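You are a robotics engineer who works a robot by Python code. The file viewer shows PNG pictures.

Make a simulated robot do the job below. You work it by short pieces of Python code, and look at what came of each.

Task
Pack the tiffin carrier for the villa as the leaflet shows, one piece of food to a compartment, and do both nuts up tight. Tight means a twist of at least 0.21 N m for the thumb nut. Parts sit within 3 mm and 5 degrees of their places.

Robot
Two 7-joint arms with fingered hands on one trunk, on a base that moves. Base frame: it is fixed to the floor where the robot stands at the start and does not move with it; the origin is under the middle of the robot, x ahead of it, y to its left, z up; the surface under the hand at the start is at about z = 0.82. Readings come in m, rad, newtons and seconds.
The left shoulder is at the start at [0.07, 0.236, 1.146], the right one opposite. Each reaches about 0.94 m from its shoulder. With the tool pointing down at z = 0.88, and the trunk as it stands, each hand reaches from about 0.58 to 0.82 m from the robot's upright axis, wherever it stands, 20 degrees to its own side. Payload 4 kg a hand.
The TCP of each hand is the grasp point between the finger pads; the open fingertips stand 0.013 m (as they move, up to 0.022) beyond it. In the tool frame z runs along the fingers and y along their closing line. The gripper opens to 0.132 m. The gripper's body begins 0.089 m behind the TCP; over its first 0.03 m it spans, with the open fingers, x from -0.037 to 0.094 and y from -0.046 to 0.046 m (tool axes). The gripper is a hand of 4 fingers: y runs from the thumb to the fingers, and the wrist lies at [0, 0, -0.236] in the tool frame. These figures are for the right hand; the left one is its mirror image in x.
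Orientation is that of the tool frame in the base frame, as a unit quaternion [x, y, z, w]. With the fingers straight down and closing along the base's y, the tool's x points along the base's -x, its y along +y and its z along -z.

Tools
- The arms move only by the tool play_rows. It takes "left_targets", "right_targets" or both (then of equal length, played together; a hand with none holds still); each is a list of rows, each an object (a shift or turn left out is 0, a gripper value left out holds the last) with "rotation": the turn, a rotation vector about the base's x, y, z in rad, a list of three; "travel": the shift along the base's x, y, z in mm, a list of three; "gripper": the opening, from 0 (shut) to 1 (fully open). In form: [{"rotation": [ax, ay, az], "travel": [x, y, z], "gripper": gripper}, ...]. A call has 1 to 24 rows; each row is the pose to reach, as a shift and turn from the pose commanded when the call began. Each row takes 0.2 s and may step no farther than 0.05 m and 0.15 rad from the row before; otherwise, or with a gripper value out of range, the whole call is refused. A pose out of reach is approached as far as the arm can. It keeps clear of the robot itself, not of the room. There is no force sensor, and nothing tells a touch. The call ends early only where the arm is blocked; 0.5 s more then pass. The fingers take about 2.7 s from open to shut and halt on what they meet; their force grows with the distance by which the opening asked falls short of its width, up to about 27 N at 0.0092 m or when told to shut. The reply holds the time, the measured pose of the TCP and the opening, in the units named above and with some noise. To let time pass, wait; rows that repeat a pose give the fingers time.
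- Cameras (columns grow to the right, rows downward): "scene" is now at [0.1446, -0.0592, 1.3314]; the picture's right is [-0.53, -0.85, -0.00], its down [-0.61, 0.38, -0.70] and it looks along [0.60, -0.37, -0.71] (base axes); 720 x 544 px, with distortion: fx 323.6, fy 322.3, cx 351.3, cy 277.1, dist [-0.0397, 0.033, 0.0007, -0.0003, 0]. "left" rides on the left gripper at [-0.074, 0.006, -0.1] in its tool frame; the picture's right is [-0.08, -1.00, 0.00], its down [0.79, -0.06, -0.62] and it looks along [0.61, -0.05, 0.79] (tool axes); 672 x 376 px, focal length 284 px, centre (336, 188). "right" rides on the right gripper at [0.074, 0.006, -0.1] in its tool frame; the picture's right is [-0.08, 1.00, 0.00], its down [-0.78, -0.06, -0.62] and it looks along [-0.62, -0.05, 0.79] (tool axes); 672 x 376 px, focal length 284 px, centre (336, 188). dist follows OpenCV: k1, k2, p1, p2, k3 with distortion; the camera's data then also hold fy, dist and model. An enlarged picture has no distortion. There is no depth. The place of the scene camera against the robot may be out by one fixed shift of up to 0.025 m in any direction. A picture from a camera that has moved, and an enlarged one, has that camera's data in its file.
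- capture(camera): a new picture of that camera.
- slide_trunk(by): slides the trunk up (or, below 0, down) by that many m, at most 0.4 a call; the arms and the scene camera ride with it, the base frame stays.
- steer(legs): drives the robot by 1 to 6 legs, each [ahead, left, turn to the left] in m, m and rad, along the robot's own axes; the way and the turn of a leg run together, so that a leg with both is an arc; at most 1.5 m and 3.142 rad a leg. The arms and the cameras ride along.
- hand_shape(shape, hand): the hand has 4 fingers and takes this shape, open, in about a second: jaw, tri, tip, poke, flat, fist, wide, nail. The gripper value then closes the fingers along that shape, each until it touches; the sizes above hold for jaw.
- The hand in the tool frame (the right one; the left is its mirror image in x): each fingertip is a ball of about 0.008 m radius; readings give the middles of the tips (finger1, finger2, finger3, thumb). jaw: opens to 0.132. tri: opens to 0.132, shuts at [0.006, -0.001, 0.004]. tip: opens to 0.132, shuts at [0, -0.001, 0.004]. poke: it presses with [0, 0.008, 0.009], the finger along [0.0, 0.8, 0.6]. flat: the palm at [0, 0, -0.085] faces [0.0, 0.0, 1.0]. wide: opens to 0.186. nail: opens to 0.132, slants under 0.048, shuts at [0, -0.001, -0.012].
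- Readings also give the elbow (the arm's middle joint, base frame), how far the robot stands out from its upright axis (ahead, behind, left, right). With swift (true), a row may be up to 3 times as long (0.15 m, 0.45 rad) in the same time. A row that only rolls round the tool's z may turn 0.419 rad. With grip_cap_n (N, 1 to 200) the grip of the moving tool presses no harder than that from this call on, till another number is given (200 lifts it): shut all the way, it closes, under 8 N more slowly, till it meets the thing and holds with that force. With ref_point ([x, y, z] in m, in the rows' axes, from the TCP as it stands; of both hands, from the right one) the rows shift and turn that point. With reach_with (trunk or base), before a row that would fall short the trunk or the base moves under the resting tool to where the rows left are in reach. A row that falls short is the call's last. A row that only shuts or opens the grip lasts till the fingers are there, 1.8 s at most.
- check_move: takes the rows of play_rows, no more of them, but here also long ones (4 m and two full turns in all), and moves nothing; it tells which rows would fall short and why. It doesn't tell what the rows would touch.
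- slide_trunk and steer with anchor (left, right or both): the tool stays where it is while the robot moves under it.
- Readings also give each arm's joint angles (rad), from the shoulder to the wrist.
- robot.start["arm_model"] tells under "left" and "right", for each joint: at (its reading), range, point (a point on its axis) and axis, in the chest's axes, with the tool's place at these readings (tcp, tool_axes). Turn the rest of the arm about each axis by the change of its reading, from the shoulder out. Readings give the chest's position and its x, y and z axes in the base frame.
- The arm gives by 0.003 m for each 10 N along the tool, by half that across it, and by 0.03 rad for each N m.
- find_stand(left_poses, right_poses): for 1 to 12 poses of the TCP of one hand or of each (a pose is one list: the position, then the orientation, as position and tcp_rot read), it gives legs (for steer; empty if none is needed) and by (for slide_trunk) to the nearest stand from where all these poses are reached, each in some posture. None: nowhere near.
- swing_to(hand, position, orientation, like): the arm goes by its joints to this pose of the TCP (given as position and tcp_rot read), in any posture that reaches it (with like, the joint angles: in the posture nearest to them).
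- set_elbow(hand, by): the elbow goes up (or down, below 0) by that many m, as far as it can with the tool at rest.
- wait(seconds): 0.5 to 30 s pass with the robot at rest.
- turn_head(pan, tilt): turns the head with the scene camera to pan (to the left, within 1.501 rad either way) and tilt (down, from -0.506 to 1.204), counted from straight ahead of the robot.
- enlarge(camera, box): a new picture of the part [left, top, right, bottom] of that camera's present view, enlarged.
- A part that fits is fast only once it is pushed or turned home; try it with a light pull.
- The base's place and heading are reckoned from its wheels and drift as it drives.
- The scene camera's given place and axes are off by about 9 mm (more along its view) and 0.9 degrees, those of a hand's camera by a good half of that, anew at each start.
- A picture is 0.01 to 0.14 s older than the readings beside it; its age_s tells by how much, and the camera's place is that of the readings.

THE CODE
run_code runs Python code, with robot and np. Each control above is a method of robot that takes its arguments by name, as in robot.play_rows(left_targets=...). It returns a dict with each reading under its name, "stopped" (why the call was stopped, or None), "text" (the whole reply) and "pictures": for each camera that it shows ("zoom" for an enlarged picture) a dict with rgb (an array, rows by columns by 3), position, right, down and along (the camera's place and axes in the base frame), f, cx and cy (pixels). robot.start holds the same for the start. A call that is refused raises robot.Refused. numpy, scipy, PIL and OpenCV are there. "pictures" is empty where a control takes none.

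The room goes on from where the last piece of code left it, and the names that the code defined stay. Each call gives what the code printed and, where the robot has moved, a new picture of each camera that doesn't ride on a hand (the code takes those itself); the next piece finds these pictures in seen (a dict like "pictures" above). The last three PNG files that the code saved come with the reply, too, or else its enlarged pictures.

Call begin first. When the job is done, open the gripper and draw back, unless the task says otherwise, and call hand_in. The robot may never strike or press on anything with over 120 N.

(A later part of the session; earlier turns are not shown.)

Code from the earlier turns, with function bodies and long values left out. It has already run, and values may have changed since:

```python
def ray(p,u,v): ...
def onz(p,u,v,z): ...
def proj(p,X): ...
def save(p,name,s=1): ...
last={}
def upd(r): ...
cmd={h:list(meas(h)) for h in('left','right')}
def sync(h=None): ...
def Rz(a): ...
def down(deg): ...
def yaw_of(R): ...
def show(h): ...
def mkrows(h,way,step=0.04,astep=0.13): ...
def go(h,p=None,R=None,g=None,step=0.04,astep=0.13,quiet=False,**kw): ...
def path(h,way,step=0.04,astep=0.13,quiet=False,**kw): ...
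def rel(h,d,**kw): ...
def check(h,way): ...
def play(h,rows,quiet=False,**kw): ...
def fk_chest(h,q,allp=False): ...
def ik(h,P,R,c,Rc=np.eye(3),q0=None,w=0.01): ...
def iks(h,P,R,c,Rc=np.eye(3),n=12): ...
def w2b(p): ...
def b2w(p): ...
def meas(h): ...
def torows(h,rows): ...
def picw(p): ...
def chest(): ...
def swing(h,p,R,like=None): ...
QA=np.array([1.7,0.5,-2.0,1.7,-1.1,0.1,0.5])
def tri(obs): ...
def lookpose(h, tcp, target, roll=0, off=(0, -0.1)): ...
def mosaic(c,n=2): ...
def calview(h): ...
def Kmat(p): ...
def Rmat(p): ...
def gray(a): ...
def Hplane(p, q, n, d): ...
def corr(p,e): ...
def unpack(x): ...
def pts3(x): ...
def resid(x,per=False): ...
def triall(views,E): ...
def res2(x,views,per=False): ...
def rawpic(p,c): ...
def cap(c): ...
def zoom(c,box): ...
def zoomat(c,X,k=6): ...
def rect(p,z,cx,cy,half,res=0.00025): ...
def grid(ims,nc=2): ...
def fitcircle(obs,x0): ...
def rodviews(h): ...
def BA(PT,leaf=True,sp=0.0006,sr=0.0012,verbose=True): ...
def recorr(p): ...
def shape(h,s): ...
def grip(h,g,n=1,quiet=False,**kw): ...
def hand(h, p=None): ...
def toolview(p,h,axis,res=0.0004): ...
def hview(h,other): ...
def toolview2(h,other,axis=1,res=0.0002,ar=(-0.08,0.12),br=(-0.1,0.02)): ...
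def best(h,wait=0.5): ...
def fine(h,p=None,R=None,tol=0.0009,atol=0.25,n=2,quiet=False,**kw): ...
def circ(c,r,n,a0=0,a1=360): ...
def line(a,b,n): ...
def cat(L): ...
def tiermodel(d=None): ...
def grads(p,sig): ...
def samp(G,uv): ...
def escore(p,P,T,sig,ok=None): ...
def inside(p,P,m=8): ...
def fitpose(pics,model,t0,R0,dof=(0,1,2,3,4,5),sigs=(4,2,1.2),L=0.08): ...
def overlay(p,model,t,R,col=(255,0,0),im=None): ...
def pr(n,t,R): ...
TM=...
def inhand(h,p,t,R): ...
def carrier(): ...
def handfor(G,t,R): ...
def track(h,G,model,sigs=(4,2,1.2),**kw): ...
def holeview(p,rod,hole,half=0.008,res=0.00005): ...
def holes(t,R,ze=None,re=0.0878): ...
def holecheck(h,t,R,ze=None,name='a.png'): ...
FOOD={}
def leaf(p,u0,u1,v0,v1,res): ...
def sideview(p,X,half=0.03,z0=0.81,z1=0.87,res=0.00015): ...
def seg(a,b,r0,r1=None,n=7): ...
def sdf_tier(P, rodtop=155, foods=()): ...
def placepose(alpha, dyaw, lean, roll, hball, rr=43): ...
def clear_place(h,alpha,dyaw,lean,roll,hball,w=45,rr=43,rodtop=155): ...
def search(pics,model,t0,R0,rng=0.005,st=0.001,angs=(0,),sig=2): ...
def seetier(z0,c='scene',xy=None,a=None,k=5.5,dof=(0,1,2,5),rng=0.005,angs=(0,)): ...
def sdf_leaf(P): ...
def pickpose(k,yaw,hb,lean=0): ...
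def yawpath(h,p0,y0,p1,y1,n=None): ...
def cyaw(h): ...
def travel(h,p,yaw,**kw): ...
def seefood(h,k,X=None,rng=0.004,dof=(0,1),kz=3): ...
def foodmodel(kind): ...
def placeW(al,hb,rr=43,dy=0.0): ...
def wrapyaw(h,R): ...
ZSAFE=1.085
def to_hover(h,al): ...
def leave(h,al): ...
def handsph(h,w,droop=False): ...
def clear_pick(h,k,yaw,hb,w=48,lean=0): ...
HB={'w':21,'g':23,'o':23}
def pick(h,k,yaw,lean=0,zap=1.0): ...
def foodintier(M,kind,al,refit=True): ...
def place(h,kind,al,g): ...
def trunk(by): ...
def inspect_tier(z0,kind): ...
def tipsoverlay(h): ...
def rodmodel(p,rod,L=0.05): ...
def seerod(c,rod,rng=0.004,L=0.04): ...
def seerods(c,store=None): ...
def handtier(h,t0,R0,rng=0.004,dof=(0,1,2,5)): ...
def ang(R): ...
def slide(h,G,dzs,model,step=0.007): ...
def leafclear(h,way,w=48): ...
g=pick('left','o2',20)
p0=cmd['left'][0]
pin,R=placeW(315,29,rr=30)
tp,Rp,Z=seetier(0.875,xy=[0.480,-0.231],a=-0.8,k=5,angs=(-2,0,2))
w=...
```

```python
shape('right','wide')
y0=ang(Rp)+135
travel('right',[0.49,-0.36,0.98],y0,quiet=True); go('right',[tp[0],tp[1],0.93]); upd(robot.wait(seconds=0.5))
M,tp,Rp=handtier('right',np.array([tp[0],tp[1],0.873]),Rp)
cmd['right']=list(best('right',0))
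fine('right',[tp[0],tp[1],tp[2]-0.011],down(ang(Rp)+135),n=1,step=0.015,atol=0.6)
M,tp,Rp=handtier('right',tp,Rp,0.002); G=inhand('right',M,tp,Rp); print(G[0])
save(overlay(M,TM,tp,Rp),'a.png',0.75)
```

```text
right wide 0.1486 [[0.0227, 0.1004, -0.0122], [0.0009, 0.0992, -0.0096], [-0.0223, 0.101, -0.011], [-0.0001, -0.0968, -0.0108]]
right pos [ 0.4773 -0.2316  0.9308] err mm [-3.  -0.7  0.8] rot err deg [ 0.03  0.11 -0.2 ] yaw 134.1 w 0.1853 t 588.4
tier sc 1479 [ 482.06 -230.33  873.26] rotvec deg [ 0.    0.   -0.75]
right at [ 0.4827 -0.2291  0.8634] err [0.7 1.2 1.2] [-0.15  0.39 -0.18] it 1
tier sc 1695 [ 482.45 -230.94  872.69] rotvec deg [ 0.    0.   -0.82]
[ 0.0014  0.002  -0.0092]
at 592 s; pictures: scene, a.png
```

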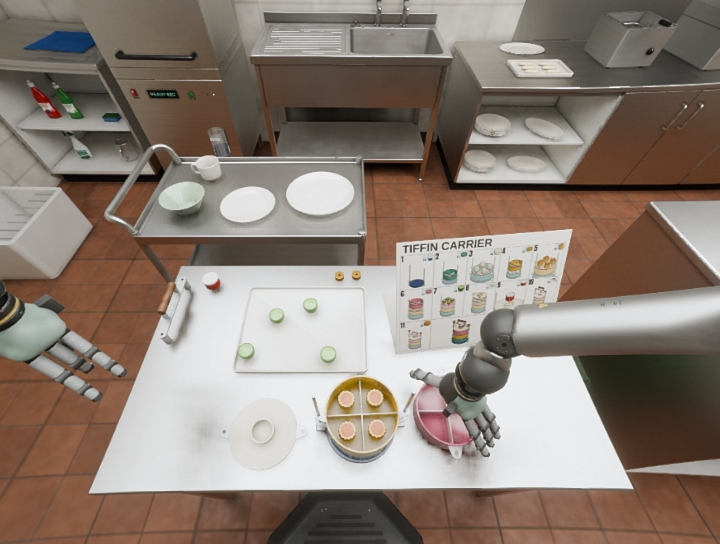

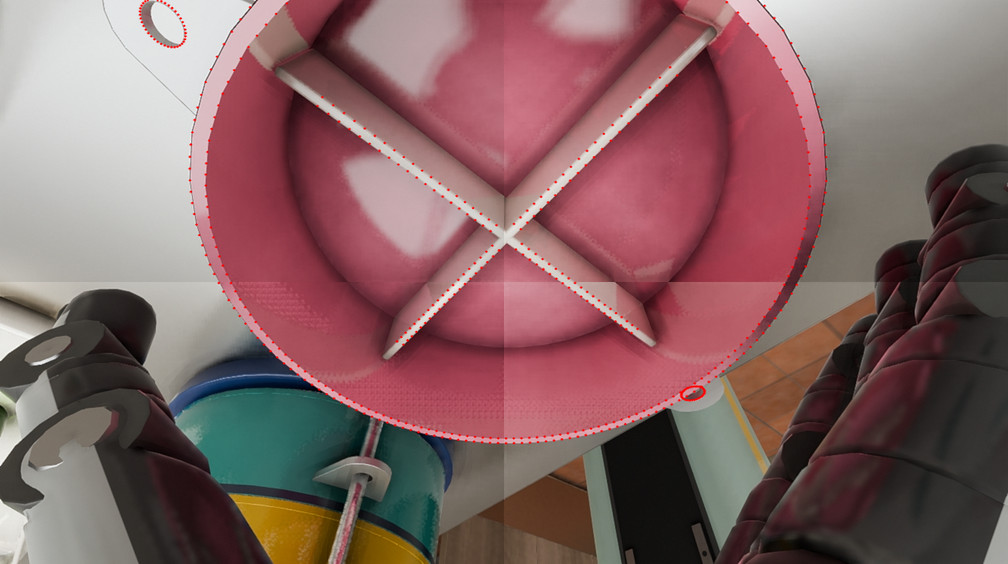

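```python
rel('right',cmd['right'][1].apply([0.0014,0.001,0.001]),quiet=True)
G=(np.array([0,0.001,-0.010]),G[1])
grip('right',0.86,grip_cap_n=12); grip('right',0.6,n=2)
G,M,t,R=track('right',G,TM)
rel('right',[0,0,0.03],step=0.007,quiet=True); upd(robot.wait(seconds=0.5))
G,M,t,R=track('right',G,TM)
assert t[2]>0.895
RODL=np.array([0.4580,0.0540,1.040]); RODR=np.array([0.4647,-0.1217,1.040]); CC,CA=carrier()
Rt=Rz(np.radians(CA-180)); p,R=handfor(G,[CC[0],CC[1],1.116],Rt)
w=[([0.50,-0.27,0.93],None),([0.53,-0.28,1.0],None),([0.54,-0.27,1.1],down(90)),([0.52,-0.17,1.108],R),(p,R)]
t=check('right',w); assert 'every row' in t,t
path('right',w,step=0.03); upd(robot.wait(seconds=0.5))
G,M,t,R=track('right',G,TM)
fine('right',*handfor(G,[CC[0],CC[1],1.057],Rt),step=0.015,n=1)
G,M,t,R=track('right',G,TM); holecheck('right',t,R)
```

```text
right g 0.86 w 0.1612 [[0.0232, 0.0858, -0.0029], [-0.0005, 0.0872, -0.0028], [-0.023, 0.0877, -0.0042], [0.0007, -0.09, -0.0058]]
right g 0.6 w 0.1484 [[0.0233, 0.0789, 0.002], [0.0003, 0.084, -0.0001], [-0.0234, 0.0798, 0.001], [-0.0002, -0.0831, -0.0011]]
  part [ 482.05 -232.09  871.91] rotvec deg [ 0.06  0.05 -0.82]
  slip mm [-1.15  0.11  0.13] deg [-0.13 -0.06 -0.09] score 1731 w 0.1484
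  part [ 482.68 -231.29  899.49] rotvec deg [ 0.17 -0.13 -0.8 ]
  slip mm [-0.08 -0.59  0.67] deg [ 0.22  0.09 -0.02] score 1756 w 0.1469
right pos [ 0.4596 -0.0357  1.1064] err mm [-1.3 -0.7 -0.4] rot err deg [0.14 0.04 0.07] yaw 47.0 w 0.1465 t 602.6
  part [ 462.18  -33.01 1114.17] rotvec deg [  0.36   0.21 -87.73]
  slip mm [-0.38 -0.05  0.58] deg [-0.14 -0.31 -0.12] score 1878 w 0.1473
right at [ 0.4606 -0.0365  1.0497] err [ 0.  -1.2  1.3] [-0.33  0.05 -0.44] it 1
  part [ 461.46  -34.36 1058.64] rotvec deg [  0.03  -0.09 -88.3 ]
  slip mm [-0.05  0.07 -0.09] deg [-0.09 -0.27  0.03] score 1785 w 0.1485
  holeL-rod [ 0.9 -0.6  9.4] holeR-rod [-0.6 -0.4  9.6]
at 606 s; pictures: scene, a.png
```

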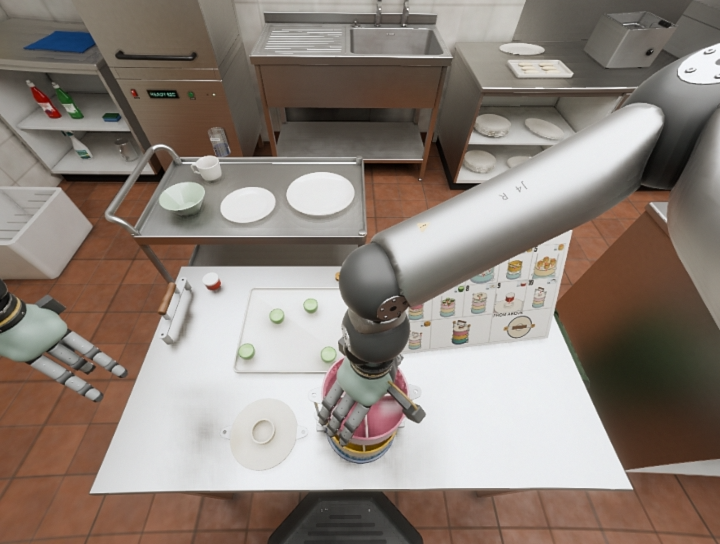

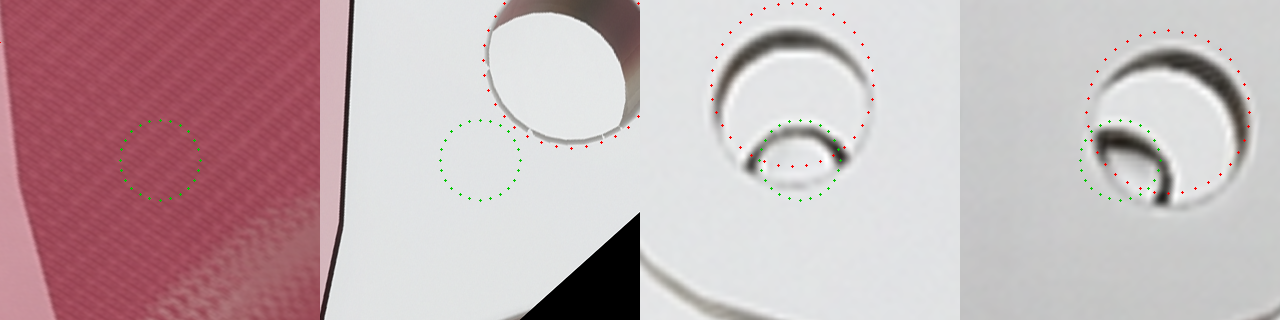

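```python
go('right',cmd['right'][0]+[-0.0002,0.0006,-0.0065],Rz(np.radians(0.17))*cmd['right'][1],step=0.002,quiet=True); upd(robot.wait(seconds=0.5))
G,M,t,R=track('right',G,TM); holecheck('right',t,R)
```

```text
part [ 461.75  -33.48 1051.09] rotvec deg [ -0.44  -0.09 -88.26]
  slip mm [-0.02 -0.09  0.19] deg [ 0.11  0.38 -0.02] score 1810 w 0.1475
  holeL-rod [1.1 0.2 1.4] holeR-rod [-0.3  0.4  2.5]
at 607 s; pictures: scene, a.png
```

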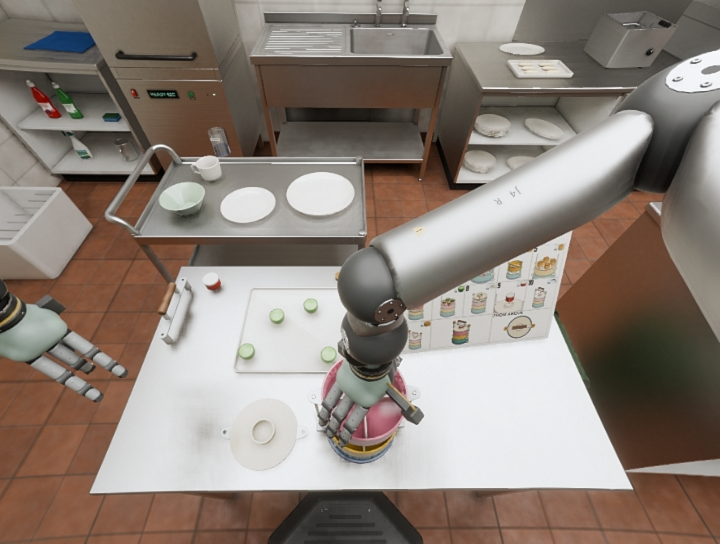

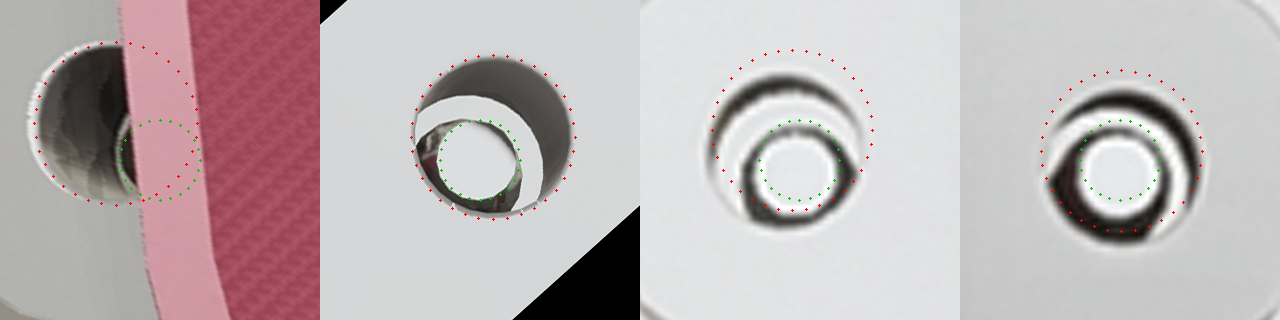

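```python
go('right',cmd['right'][0]+[-0.0001,-0.0003,0],Rz(np.radians(0.2))*cmd['right'][1],quiet=True)
G,M,t,R=slide('right',G,[0.008,0.03,0.023,0.005,0.003,0.0015],TM)
save(overlay(M,TM,t,R),'a.png',0.75)
```

```text
part [ 460.48  -32.1  1042.94] rotvec deg [ -0.28  -0.34 -87.73]
  slip mm [-0.01 -0.01  0.1 ] deg [ 0.06 -0.19  0.02] score 1716 w 0.1474
  part [ 459.2   -34.17 1013.25] rotvec deg [  0.32  -0.32 -87.66]
  slip mm [-0.03  0.    0.07] deg [ 0.06 -0.48 -0.01] score 1696 w 0.1471
  part [460.36 -34.3  989.83] rotvec deg [  0.93  -0.33 -87.93]
  slip mm [-0.07 -0.11  0.07] deg [ 0.05 -0.59  0.02] score 1714 w 0.147
  part [459.75 -33.61 985.83] rotvec deg [  0.61  -0.25 -87.67]
  slip mm [ 0.06 -0.02  0.07] deg [-0.06  0.2  -0.05] score 1675 w 0.147
  part [461.16 -33.15 981.84] rotvec deg [  0.27  -0.35 -87.64]
  slip mm [-0.01  0.    0.06] deg [0.05 0.36 0.01] score 1719 w 0.1465
  part [459.16 -32.52 979.88] rotvec deg [ -0.1   -0.07 -87.71]
  slip mm [-0.05 -0.02  0.05] deg [-0.04  0.27 -0.02] score 1687 w 0.1465
at 616 s; pictures: scene, a.png
```

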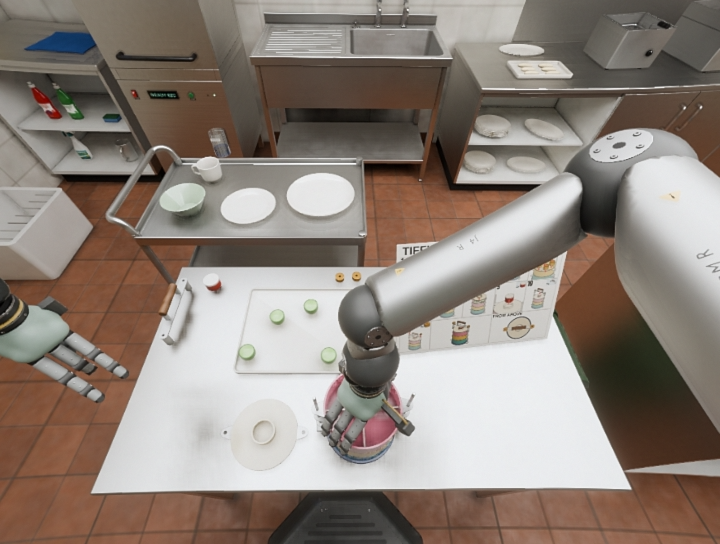

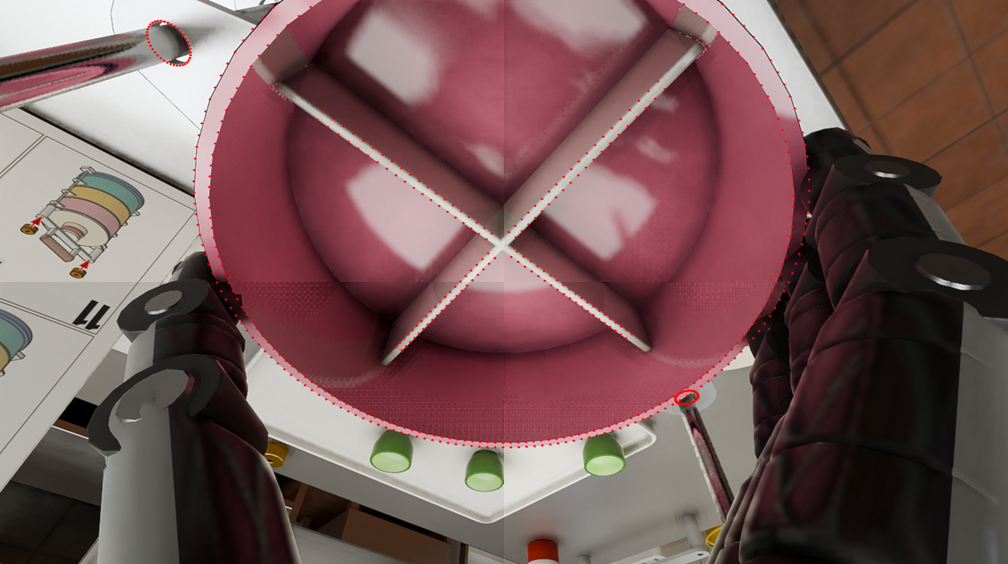

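```python
grip('right',0.93,n=2)
rel('right',[0,0,0.03],step=0.01,quiet=True); upd(robot.wait(seconds=0.5))
M,t,R=handtier('right',np.array([CC[0],CC[1],0.981]),Rz(np.radians(CA)),0.003)
w=[([CC[0],CC[1],1.10],None),([0.53,-0.17,1.10],None),([0.54,-0.3,1.05],down(40)),([0.5,-0.5,0.98],down(30))]
tt=check('right',w); assert 'every row' in tt,tt
path('right',w,step=0.03)
trunk(-0.05)
ta,Ra,Z=seetier(0.9825,k=4.5); save(Z,'a.png',1.2)
TIER=[np.array([ta[0]+0.0022,ta[1]-0.001,0.9812]),Rz(np.radians(ang(Ra)))]
for k in('g1','g2','g3','g4'):
    FOOD[k]=FOOD[k]+[-0.0015,-0.0008,0]
    print(k,FOOD[k],' '.join('%d:%.0f'%(y,clear_pick('left',k,y,23,w=50)) for y in range(-70,261,10)))
```

```text
right g 0.93 w 0.1719 [[0.0231, 0.0938, -0.0082], [0.0, 0.095, -0.0081], [-0.0223, 0.0951, -0.0084], [-0.0008, -0.0962, -0.0096]]
tier sc 1728 [460.18 -33.39 980.64] rotvec deg [ 0.    0.   92.53]
right pos [ 0.5003 -0.5004  0.9806] err mm [ 0.3 -0.4  0.6] rot err deg [0.   0.   0.06] yaw 30.1 w 0.1721 t 625.7
trunk None [0.124  0.0016 1.3956] []
   left [ 0.2 -0.3  0.2]
   right [1.  0.2 0.8]
tier(scene) sc 1844 [459.89 -33.14 982.56] rotvec deg [ 0.    0.   92.45]
g1 [0.6213 0.0426 0.852 ] -70:32 -60:26 -50:28 -40:37 -30:52 -20:52 -10:59 0:72 10:76 20:80 30:88 40:94 50:100 60:105 70:97 80:91 90:86 100:82 110:81 120:82 130:85 140:78 150:63 160:50 170:41 180:40 190:45 200:40 210:41 220:49 230:62 240:70 250:53 260:39
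g2 [0.7669 0.097  0.852 ] -70:71 -60:67 -50:55 -40:42 -30:29 -20:15 -10:-1 0:-5 10:-5 20:-4 30:-5 40:-5 50:-1 60:14 70:29 80:37 90:27 100:25 110:31 120:25 130:26 140:36 150:48 160:41 170:36 180:31 190:28 200:27 210:28 220:31 230:36 240:41 250:48 260:54
g3 [0.7326 0.1861 0.852 ] -70:71 -60:66 -50:61 -40:55 -30:48 -20:42 -10:36 0:31 10:28 20:22 30:7 40:-2 50:-1 60:3 70:-3 80:1 90:14 100:30 110:46 120:53 130:50 140:43 150:30 160:16 170:1 180:-5 190:-5 200:-5 210:-5 220:-5 230:-2 240:13 250:27 260:40
g4 [0.63   0.2501 0.852 ] -70:46 -60:60 -50:74 -40:86 -30:94 -20:89 -10:83 0:76 10:69 20:63 30:57 40:52 50:50 60:49 70:51 80:54 90:59 100:65 110:72 120:79 130:86 140:91 150:82 160:76 170:69 180:55 190:40 200:23 210:8 220:-1 230:-0 240:4 250:-2 260:1
at 628 s; pictures: scene, a.png
```

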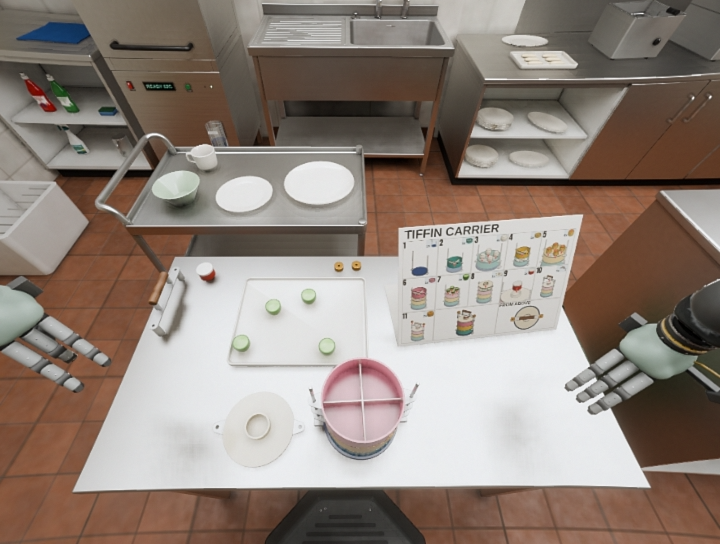

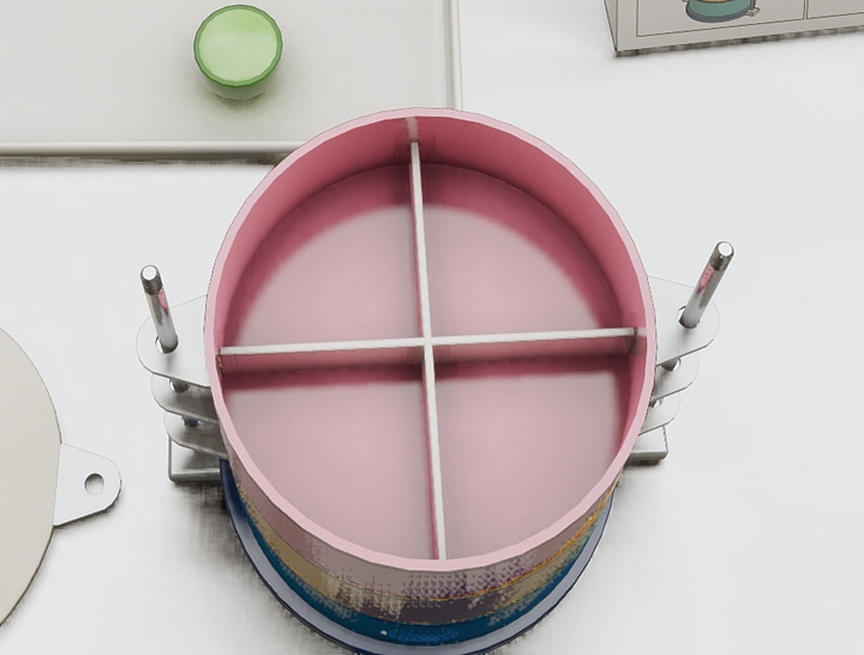

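```python
g=pick('left','g4',135)
place('left','g',45,g)
```

```text
food g4 [631.5 249.  852. ] d [ 1.5 -1.1  0. ] sc 292
left at [0.6319 0.2473 0.8504] err [ 0.9 -1.2 -1.1] [-0.29  0.06 -0.27] it 1
  food g4 [631.5 249.2 852. ] d [0.1 0.2 0. ] sc 300
  before close, food in tool [-2.2 -0.8 -2. ]
left g 0.18 w 0.0365 [[-0.0228, 0.0963, -0.0055], [0.0002, 0.0263, 0.0045], [0.0233, 0.0961, -0.008], [-0.0006, -0.0268, 0.0028]]
  food g4 [629.9 250.  852. ] d [-1.6  0.8  0. ] sc 277
  food g4 [629.4 248.9 892.7] d [-0. -0.  0.] sc 277
  food in tool [-0.1  0.1 -2.2] w 0.0365
tier sc 1454 [461.79 -31.92 981.71] rotvec deg [ 0.   0.  92.3]
  hand [1.8 0.6 0.5] 0.0365 [[-0.0232, 0.0948, -0.0048], [0.0002, 0.0263, 0.0045], [0.0228, 0.0945, -0.0057], [-0.0006, -0.0268, 0.0028]]
  rel err [ 1.   0.2 -0.7] sc 1593
   [[-0.0232, 0.0948, -0.0048], [0.0002, 0.0263, 0.0045], [0.0228, 0.0945, -0.0057], [-0.0006, -0.0268, 0.0028]]
left g 0.3333333333333333 w 0.0425 [[-0.0232, 0.0948, -0.0048], [0.0001, 0.029, 0.0053], [0.0228, 0.0945, -0.0057], [-0.0002, -0.0312, 0.0031]]
tier sc 1851 [462.27 -34.51 980.52] rotvec deg [ 0.    0.   92.37]
  food off (radial,tangential) mm [-0.5  0.3] sc 278
at 656 s; pictures: scene, a.png, b.png
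```

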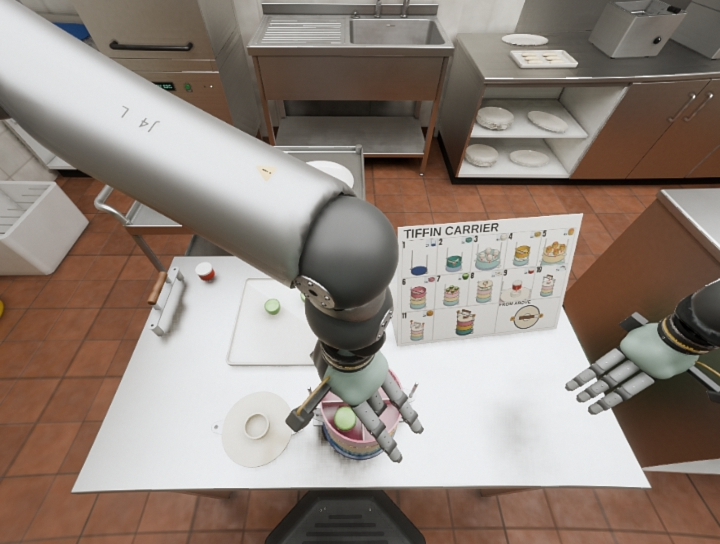

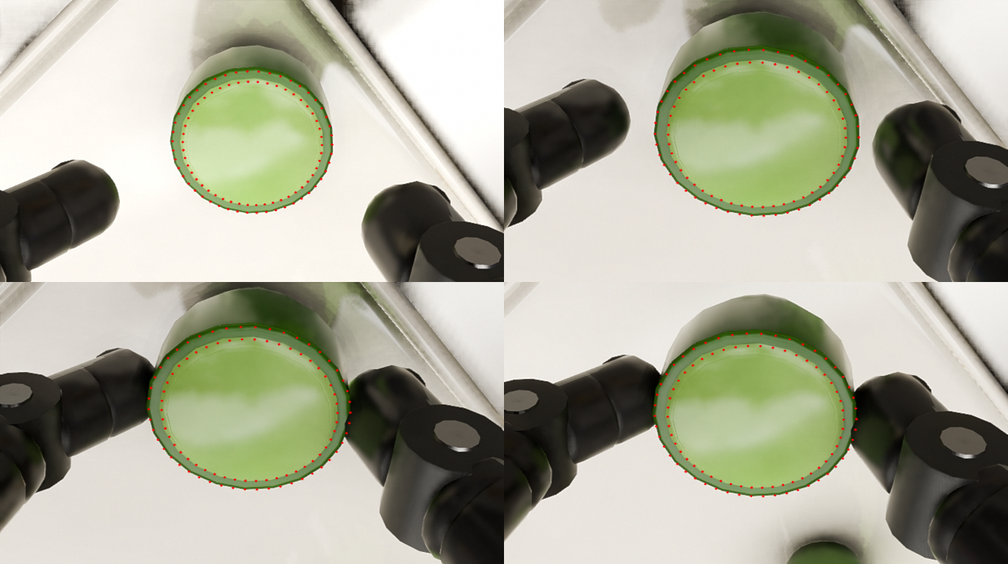

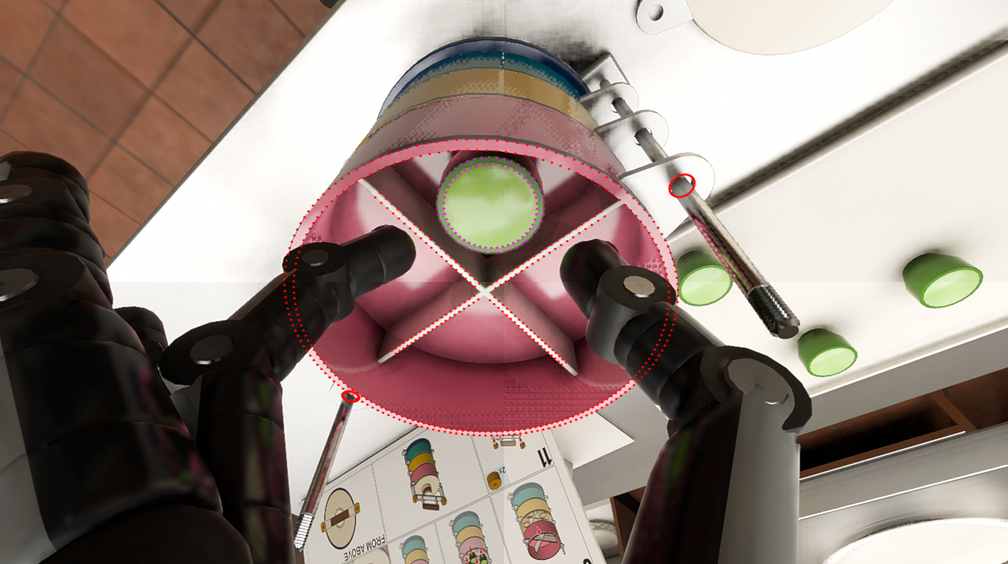

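```python
g=pick('left','g3',120)
place('left','g',135,g)
g=pick('left','g1',10)
place('left','g',225,g)
c,Rc=chest(); q,e,mg=ik('left',pickpose('g2',160,21)[0],down(160),c,Rc,q0=QA,w=0.03); print(e,mg,q)
```

```text
food g3 [734.6 185.5 852. ] d [ 2.  -0.5  0. ] sc 279
left at [0.7342 0.1842 0.851 ] err [ 0.2 -1.  -0.5] [-0.16 -0.15  0.33] it 0
  food g3 [735.3 185.9 852. ] d [0.7 0.3 0. ] sc 268
  before close, food in tool [-1.5 -1.6 -1.3]
left g 0.18 w 0.0367 [[-0.0235, 0.0982, -0.0084], [-0.0005, 0.0246, 0.0053], [0.0232, 0.0961, -0.0065], [-0.0001, -0.0277, 0.0036]]
  food g3 [734.2 185.5 852. ] d [-1.2 -0.4  0. ] sc 258
  food g3 [734.  185.4 891.7] d [-0.3  0.2  0. ] sc 244
  food in tool [-1.9 -0.2 -1.3] w 0.0353
tier sc 1112 [461.7  -34.77 980.78] rotvec deg [ 0.    0.   92.16]
  hand [-0.1 -1.9 -2. ] 0.0351 [[-0.0227, 0.0941, -0.0055], [-0.0005, 0.0246, 0.0053], [0.023, 0.0947, -0.005], [0.0002, -0.0282, 0.0048]]
  rel err [-0.3  0.2  0. ] sc 1072
   [[-0.0227, 0.0941, -0.0055], [-0.0005, 0.0246, 0.0053], [0.023, 0.0947, -0.005], [0.0002, -0.0282, 0.0048]]
left g 0.3333333333333333 w 0.0435 [[-0.0228, 0.0927, -0.0039], [-0.0003, 0.0286, 0.0058], [0.023, 0.0947, -0.005], [-0.0004, -0.0303, 0.0032]]
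tier sc 1167 [462.15 -35.37 979.77] rotvec deg [ 0.    0.   92.38]
  food off (radial,tangential) mm [-1.3 -0.8] sc 278
  food g1 [620.3  42.1 852. ] d [-1.  -0.5  0. ] sc 363
left at [0.62   0.0426 0.8538] err [-0.2 -0.2  2.3] [ 0.02 -0.28  0.2 ] it 1
  food g1 [619.8  41.7 852. ] d [-0.5 -0.4  0. ] sc 265
  before close, food in tool [ 0.1 -0.5  1.4]
left g 0.18 w 0.0343 [[-0.0231, 0.0987, -0.0079], [-0.0002, 0.0254, 0.0053], [0.0232, 0.0952, -0.0067], [0.001, -0.0278, 0.0043]]
  food g1 [620.1  42.6 852. ] d [0.3 0.9 0. ] sc 200
  food g1 [621.4  42.7 892. ] d [ 0.2 -0.1  0. ] sc 212
  food in tool [-0.7  0.2  1.3] w 0.0343
tier sc 1663 [462.69 -34.33 980.96] rotvec deg [ 0.    0.   92.33]
  hand [ 0.4 -0.3 -1.1] 0.0343 [[-0.0233, 0.0926, -0.0042], [-0.0002, 0.0254, 0.0053], [0.0226, 0.0949, -0.0057], [0.001, -0.0278, 0.0043]]
  rel err [ 0.2 -0.1  0.2] sc 1830
   [[-0.0233, 0.0926, -0.0042], [-0.0002, 0.0254, 0.0053], [0.0226, 0.0949, -0.0057], [0.0, -0.0263, 0.004]]
left g 0.3333333333333333 w 0.0438 [[-0.0233, 0.0926, -0.0042], [-0.0003, 0.0288, 0.006], [0.0226, 0.0949, -0.0057], [0.0002, -0.0312, 0.0029]]
tier sc 1987 [461.67 -34.   981.69] rotvec deg [ 0.    0.   92.11]
  food off (radial,tangential) mm [0.1 1.1] sc 278
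0.002590412547591595 0.31354998614271967 [ 1.2864 -0.0879 -2.1862  0.4739 -1.0168  0.3547  0.4063]
at 710 s; pictures: scene, a.png, b.png
```

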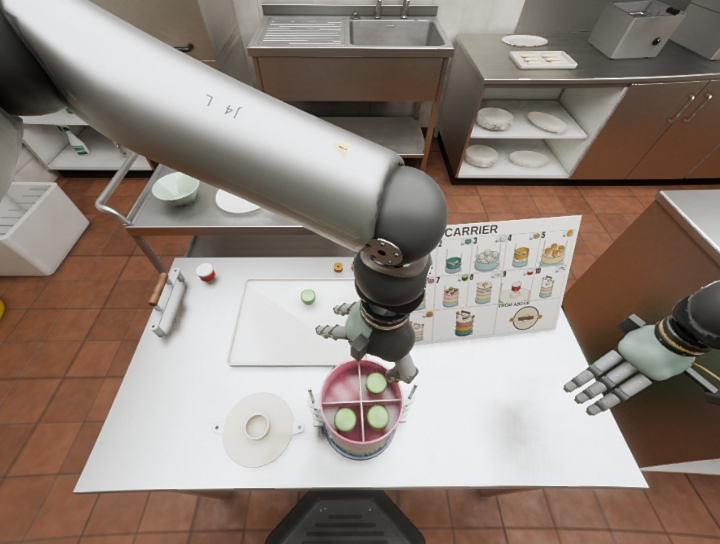

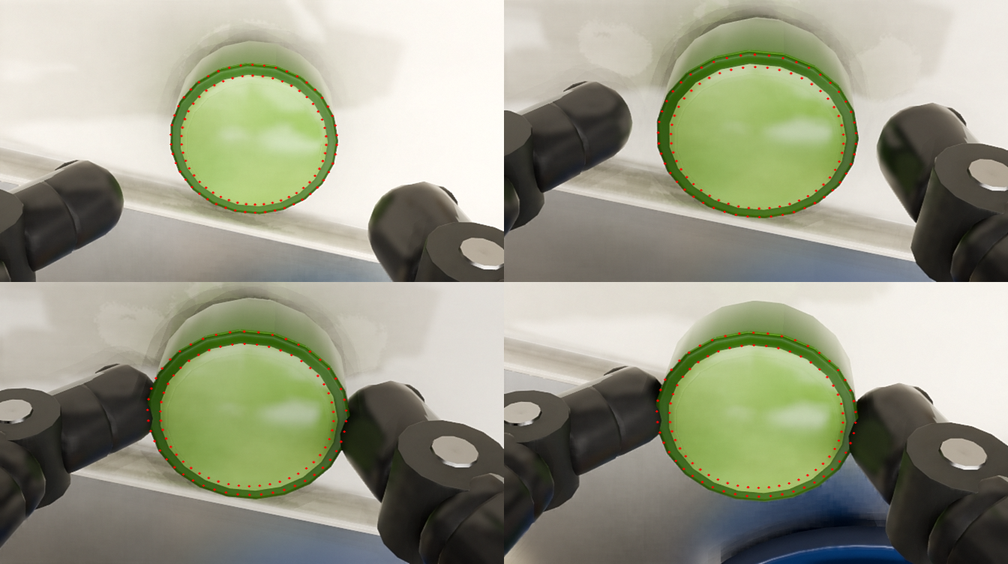

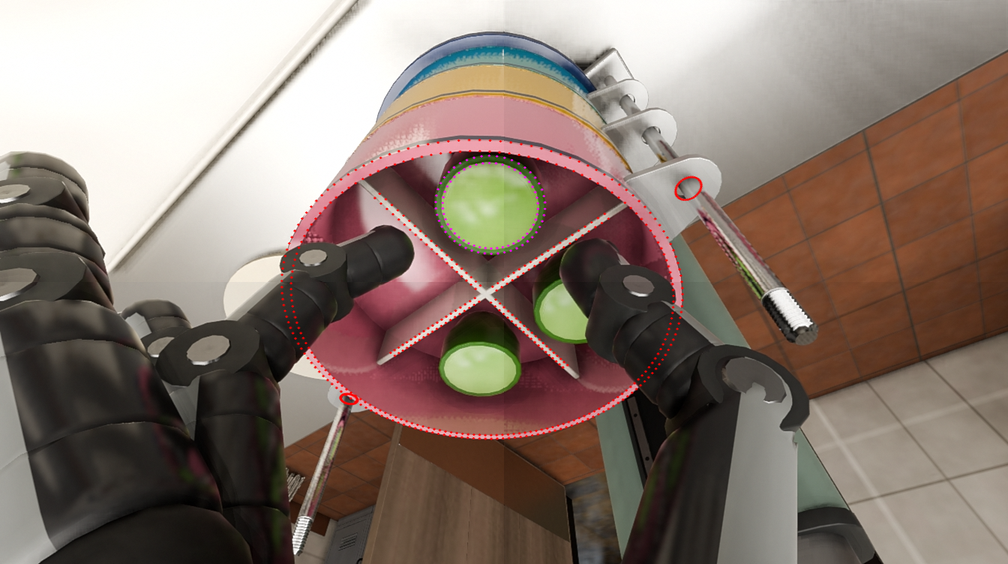

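```python
travel('left',[0.6,0.12,ZSAFE],60,quiet=True); travel('left',[0.66,0.14,1.0],160,quiet=True)
trunk(-0.05)
HB['g']=22
g=pick('left','g2',160)
path('left',[(cmd['left'][0]+[0,0,0.03],None),([0.66,0.12,0.96],None)],step=0.025,quiet=True)
trunk(0.05)
HB['g']=23
place('left','g',315,g)
travel('left',[0.58,0.25,ZSAFE],150)
ta,Ra=inspect_tier(0.9825,'g')
```

```text
trunk None [0.126  0.0003 1.3507] []
   left [ 1.1 -0.1 -0. ]
   right [ 0.5 -1.9  0.4]
  food g2 [768.9  96.8 852. ] d [ 2.  -0.2  0. ] sc 335
left at [0.7678 0.0957 0.8504] err [-0.8 -0.5 -0.1] [-0.01 -0.36 -0.28] it 1
  food g2 [767.9  96.5 852. ] d [-1.  -0.3  0. ] sc 332
  before close, food in tool [-0.3 -1.2 -1.9]
left g 0.18 w 0.0351 [[-0.0228, 0.098, -0.0094], [-0.0002, 0.0257, 0.0052], [0.0237, 0.095, -0.0063], [-0.0003, -0.0281, 0.004]]
  food g2 [766.8  96.7 852. ] d [-1.1  0.1  0. ] sc 292
  food g2 [767.3  96.3 893.2] d [-0.2 -0.1  0. ] sc 293
  food in tool [-0.6  0.  -1.8] w 0.035
trunk None [ 0.1265 -0.0007  1.3962] []
   left [-1.   0.5  1.3]
   right [ 0.4  1.4 -0.4]
tier sc 1077 [462.02 -33.06 980.01] rotvec deg [ 0.    0.   92.04]
  hand [ 0.   0.8 -1.4] 0.035 [[-0.0228, 0.098, -0.0094], [-0.0002, 0.0257, 0.0052], [0.0229, 0.0924, -0.0038], [-0.0003, -0.0281, 0.004]]
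  rel err [ 1.9 -0.4  0.1] sc 1142
   [[-0.0228, 0.098, -0.0094], [-0.0004, 0.028, 0.0052], [0.0229, 0.0924, -0.0038], [-0.0002, -0.0268, 0.0033]]
left g 0.3333333333333333 w 0.0435 [[-0.0228, 0.098, -0.0094], [0.0006, 0.0289, 0.0053], [0.0229, 0.0924, -0.0038], [0.0005, -0.028, 0.0025]]
tier sc 1179 [460.52 -34.37 979.78] rotvec deg [ 0.    0.   92.48]
  food off (radial,tangential) mm [ 0.9 -1.7] sc 275
left pos [0.5781 0.2513 1.0851] err mm [-1.9  1.3  0.1] rot err deg [-0.34  0.04  0.04] yaw 150.0 w 0.044 t 753.1
tier(scene) sc 2056 [459.   -32.94 982.39] rotvec deg [ 0.    0.   92.42]
45 radial,tangential [0.2 0.1]
135 radial,tangential [-2.5 -0. ]
225 radial,tangential [1.7 1.6]
315 radial,tangential [ 0.3 -2.1]
at 754 s; pictures: scene, b.png, a.png
```

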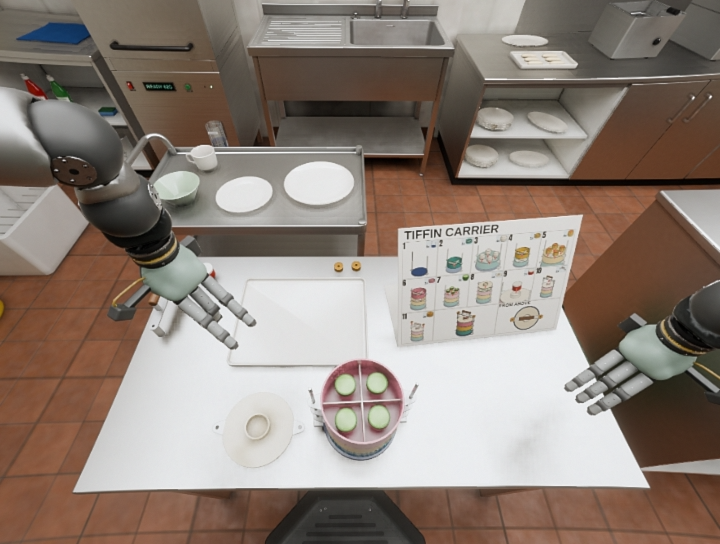

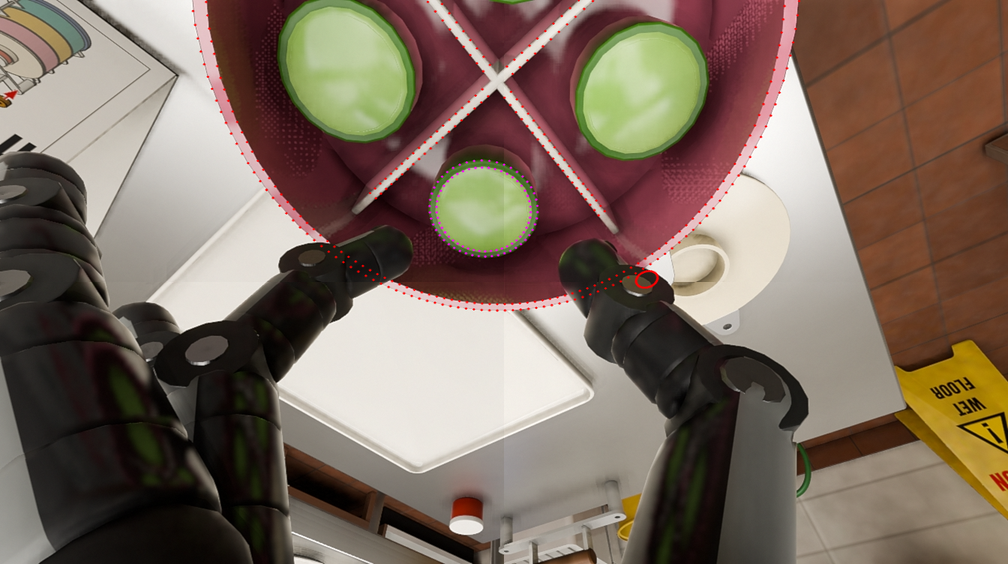

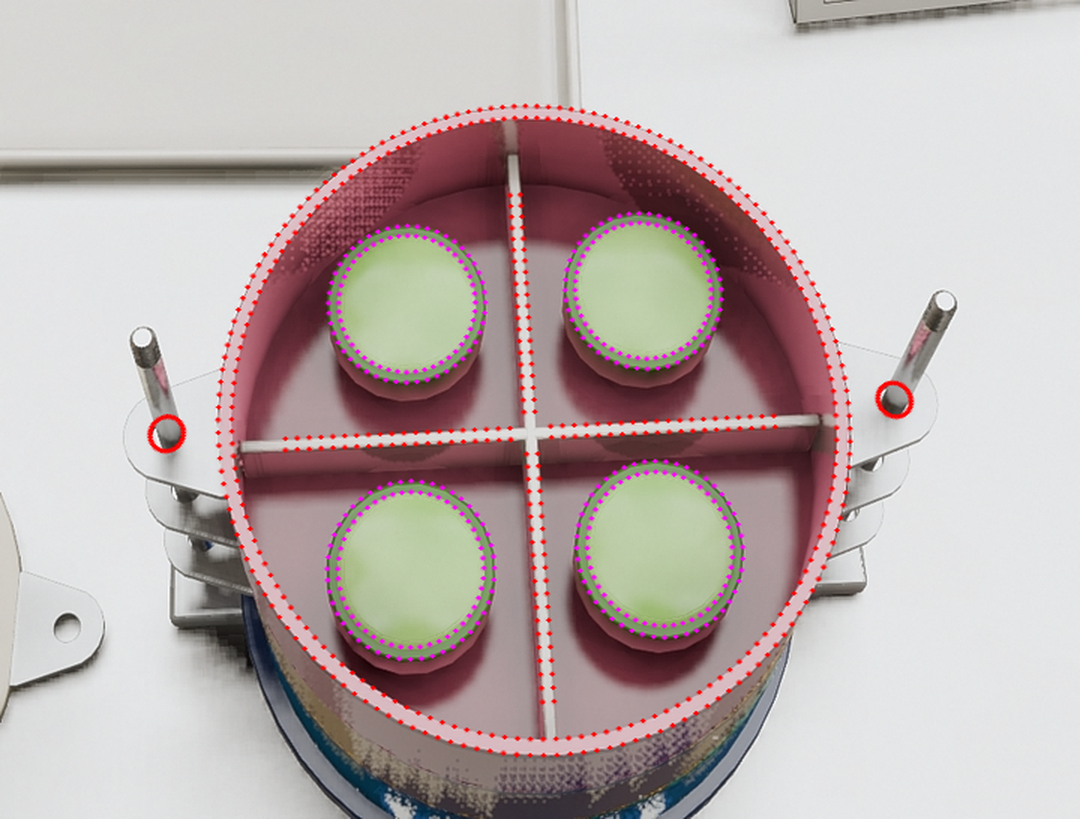

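```python
ZLd=zoomat('scene',[0.444,0.182,0.83],6); save(ZLd,'b.png',1.5)
shape('left','jaw')
travel('left',[0.45,0.22,0.95],135); upd(robot.wait(seconds=0.5))
ML=mosaic('left',2); save(ML,'a.png')
```

```text
left jaw 0.1251 [[-0.0229, 0.0772, 0.0034], [0.0003, 0.0725, 0.0067], [0.0233, 0.0743, 0.0053], [-0.0005, -0.0709, 0.0052]]
left pos [0.4484 0.2225 0.9509] err mm [-1.6  2.5  0.9] rot err deg [ 0.13 -0.39 -0.04] yaw 135.0 w 0.132 t 756.2
at 757 s; pictures: scene, b.png, a.png
```

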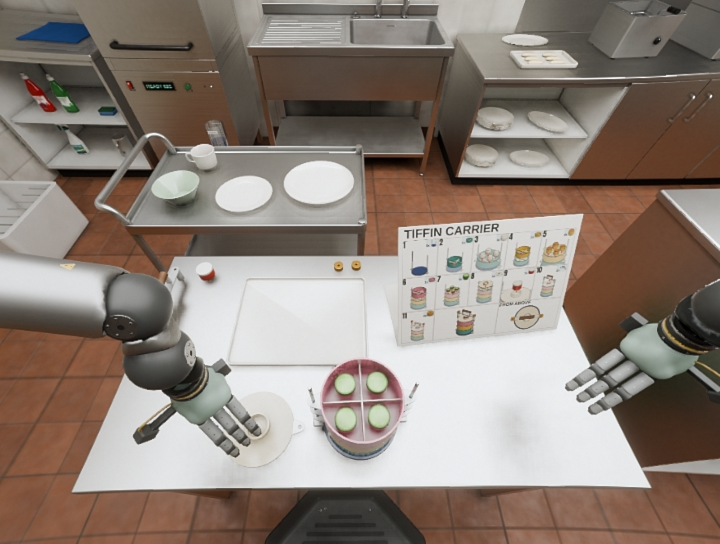

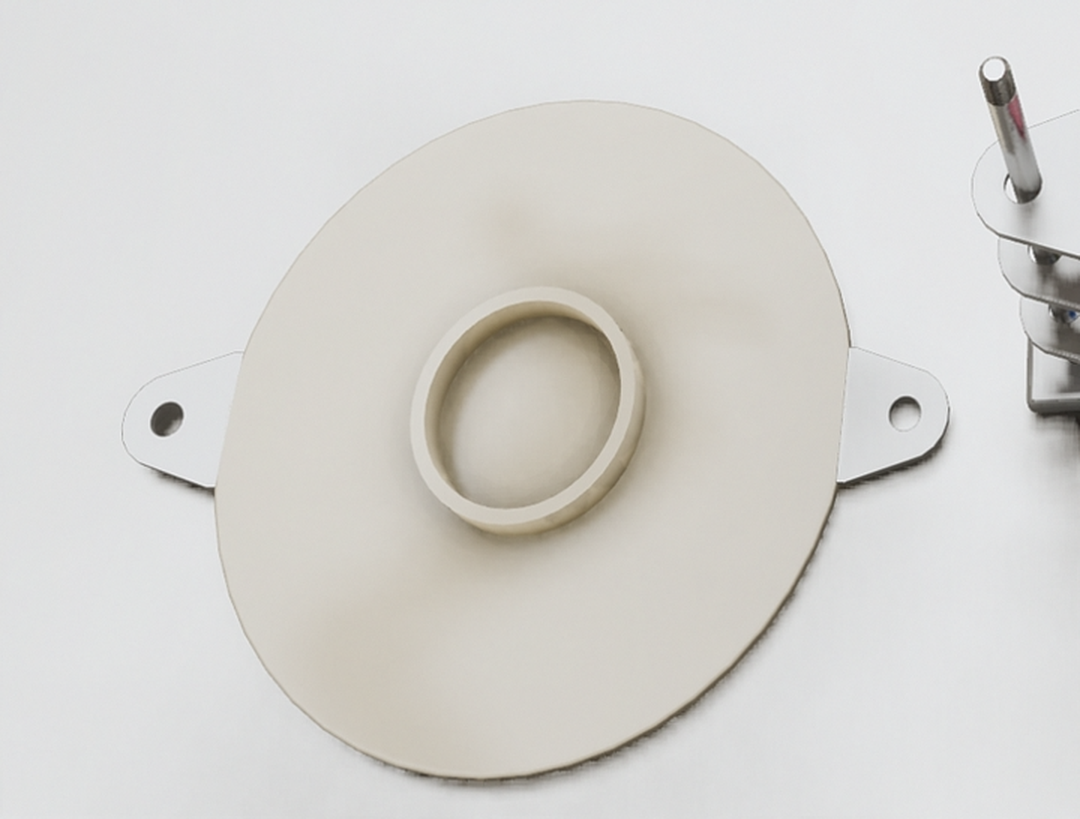

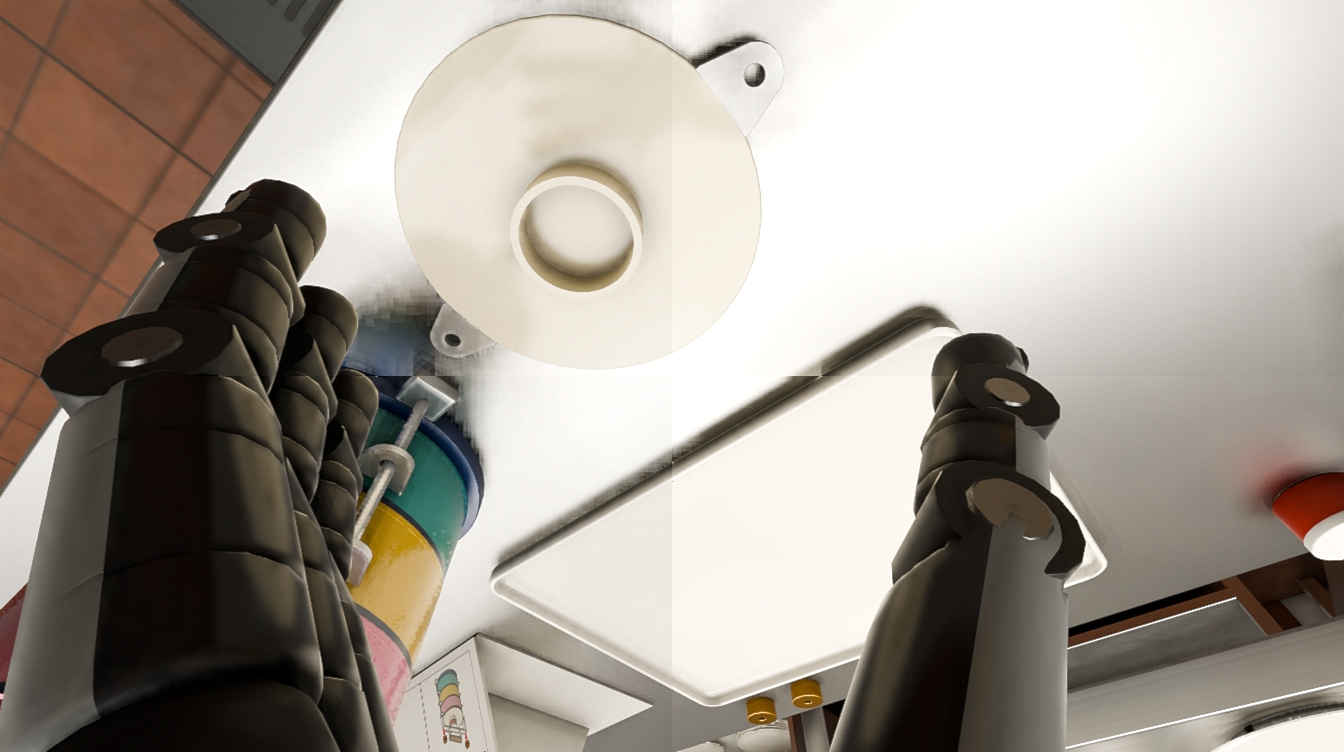

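```python
hL=tri([(ZLd,166/1.5,418/1.5),(ML,754,74)]); hR=tri([(ZLd,905/1.5,413/1.5),(ML,453,340)]); print(hL,hR)
LD=dict(ro=0.0748,rr=0.0265,ri=0.023,zr=0.014,re=0.0878)
def lidmodel(d=None):
    d=d or LD; return cat([circ([0,0,0],d['ro'],140),circ([0,0,d['zr']],d['rr'],70),circ([0,0,d['zr']],d['ri'],70),circ([d['re'],0,0],0.004,40),circ([-d['re'],0,0],0.004,40)])
tl=(hL[0]+hR[0])/2; tl[2]=0.828; Rl=Rz(np.radians(90.5))
print(fitcircle([(ML,[(511,230),(642,231),(577,176),(579,297)])],[0.443,0.182,0.842,0.026])[0])
poses={}
for nm,p in(('ML',ML),('Z',ZLd)):
    t,R=search([p],cat([circ([0,0,0],0.0748,140),circ([0.0878,0,0],0.004,40),circ([-0.0878,0,0],0.004,40)]),tl,Rl,0.004,sig=3)
    poses[nm]=(p,)+fitpose([p],cat([circ([0,0,0],0.0748,140),circ([0.0878,0,0],0.004,40),circ([-0.0878,0,0],0.004,40)]),t,R,dof=(0,1,2,5),sigs=(3,2,1.2))[:2]; pr(nm,*poses[nm][1:])
bestv=[]
for zr in np.arange(0.008,0.022,0.0005):
    for rr in np.arange(0.021,0.029,0.00025):
        P,T=circ([0,0,zr],rr,70); bestv.append((sum(escore(p,R.apply(P)+t,R.apply(T),1.2) for p,t,R in poses.values()),zr,rr))
bestv.sort(reverse=True); print(np.array(bestv[:14]))
```

```text
(array([0.4429, 0.2685, 0.8366]), array([1.7445, 1.7445])) (array([0.4448, 0.0947, 0.8309]), array([1.9769, 1.9769]))
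[0.3979 0.2725 1.0522 0.    ]
ML [447.26 180.32 828.34] rotvec deg [ 0.    0.   90.21]
Z [442.67 182.68 829.69] rotvec deg [ 0.    0.   90.17]
[[466.5202   0.014    0.0228]
 [460.5844   0.014    0.0225]
 [458.3586   0.0135   0.0228]
 [455.7437   0.0145   0.0228]
 [452.2976   0.0145   0.0225]
 [452.1284   0.0135   0.0225]
 [432.7268   0.013    0.0228]
 [428.7547   0.013    0.0225]
 [425.1062   0.015    0.0228]
 [425.0545   0.015    0.0225]
 [414.6656   0.014    0.023 ]
 [409.5516   0.0135   0.023 ]
 [402.1282   0.014    0.0223]
 [400.1447   0.0145   0.023 ]]
at 757 s; pictures: none, as the robot has not moved
```

```python
LD.update(ri=0.0227,rr=0.0258); LM=lidmodel()
def handfit(h,model,t0,R0,rng=0.004,dof=(0,1,2,5)):
    M=mosaic(h,2); t,R,sc=fitpose([M],model,*search([M],model,t0,R0,rng,sig=3),dof=dof,sigs=(3,2,1.2)); pr('fit sc %.0f'%sc,t,R); return M,t,R
_,tl,Rl=poses['ML']
grip('left',72/132)
cmd['left']=list(best('left',0))
go('left',[tl[0]-0.001,tl[1]+0.001,0.875],down(135.2),step=0.02); upd(robot.wait(seconds=0.5))
M,tl,Rl=handfit('left',LM,tl,Rl)
cmd['left']=list(best('left',0))
fine('left',[tl[0],tl[1],0.848],down(ang(Rl)+45),n=1,step=0.01,atol=0.6)
M,tl,Rl=handfit('left',LM,tl,Rl,0.002); G=inhand('left',M,tl,Rl); print(G[0],last['left_fingertips'])
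save(overlay(M,LM,tl,Rl),'a.png')
```

```text
left g 0.5454545454545454 w 0.0734 [[-0.0234, 0.0444, 0.0047], [-0.0001, 0.0433, 0.0052], [0.0235, 0.0436, 0.0051], [0.0005, -0.0468, 0.0037]]
left pos [0.444  0.1807 0.874 ] err mm [-2.3 -0.6 -1. ] rot err deg [ 0.03  0.11 -0.09] yaw 135.1 w 0.0724 t 760.5
fit sc 636 [445.18 181.93 828.28] rotvec deg [ 0.    0.   90.16]
left at [0.4458 0.1822 0.8475] err [ 0.6  0.3 -0.5] [ 0.06  0.09 -0.02] it 0
fit sc 660 [445.46 182.5  828.37] rotvec deg [ 0.    0.   90.05]
[-0.0007  0.0001  0.0189] [[-0.0234, 0.0444, 0.0047], [0.0001, 0.0444, 0.0051], [0.0235, 0.0436, 0.0051], [0.0002, -0.0462, 0.0028]]
at 763 s; pictures: scene, a.png
```

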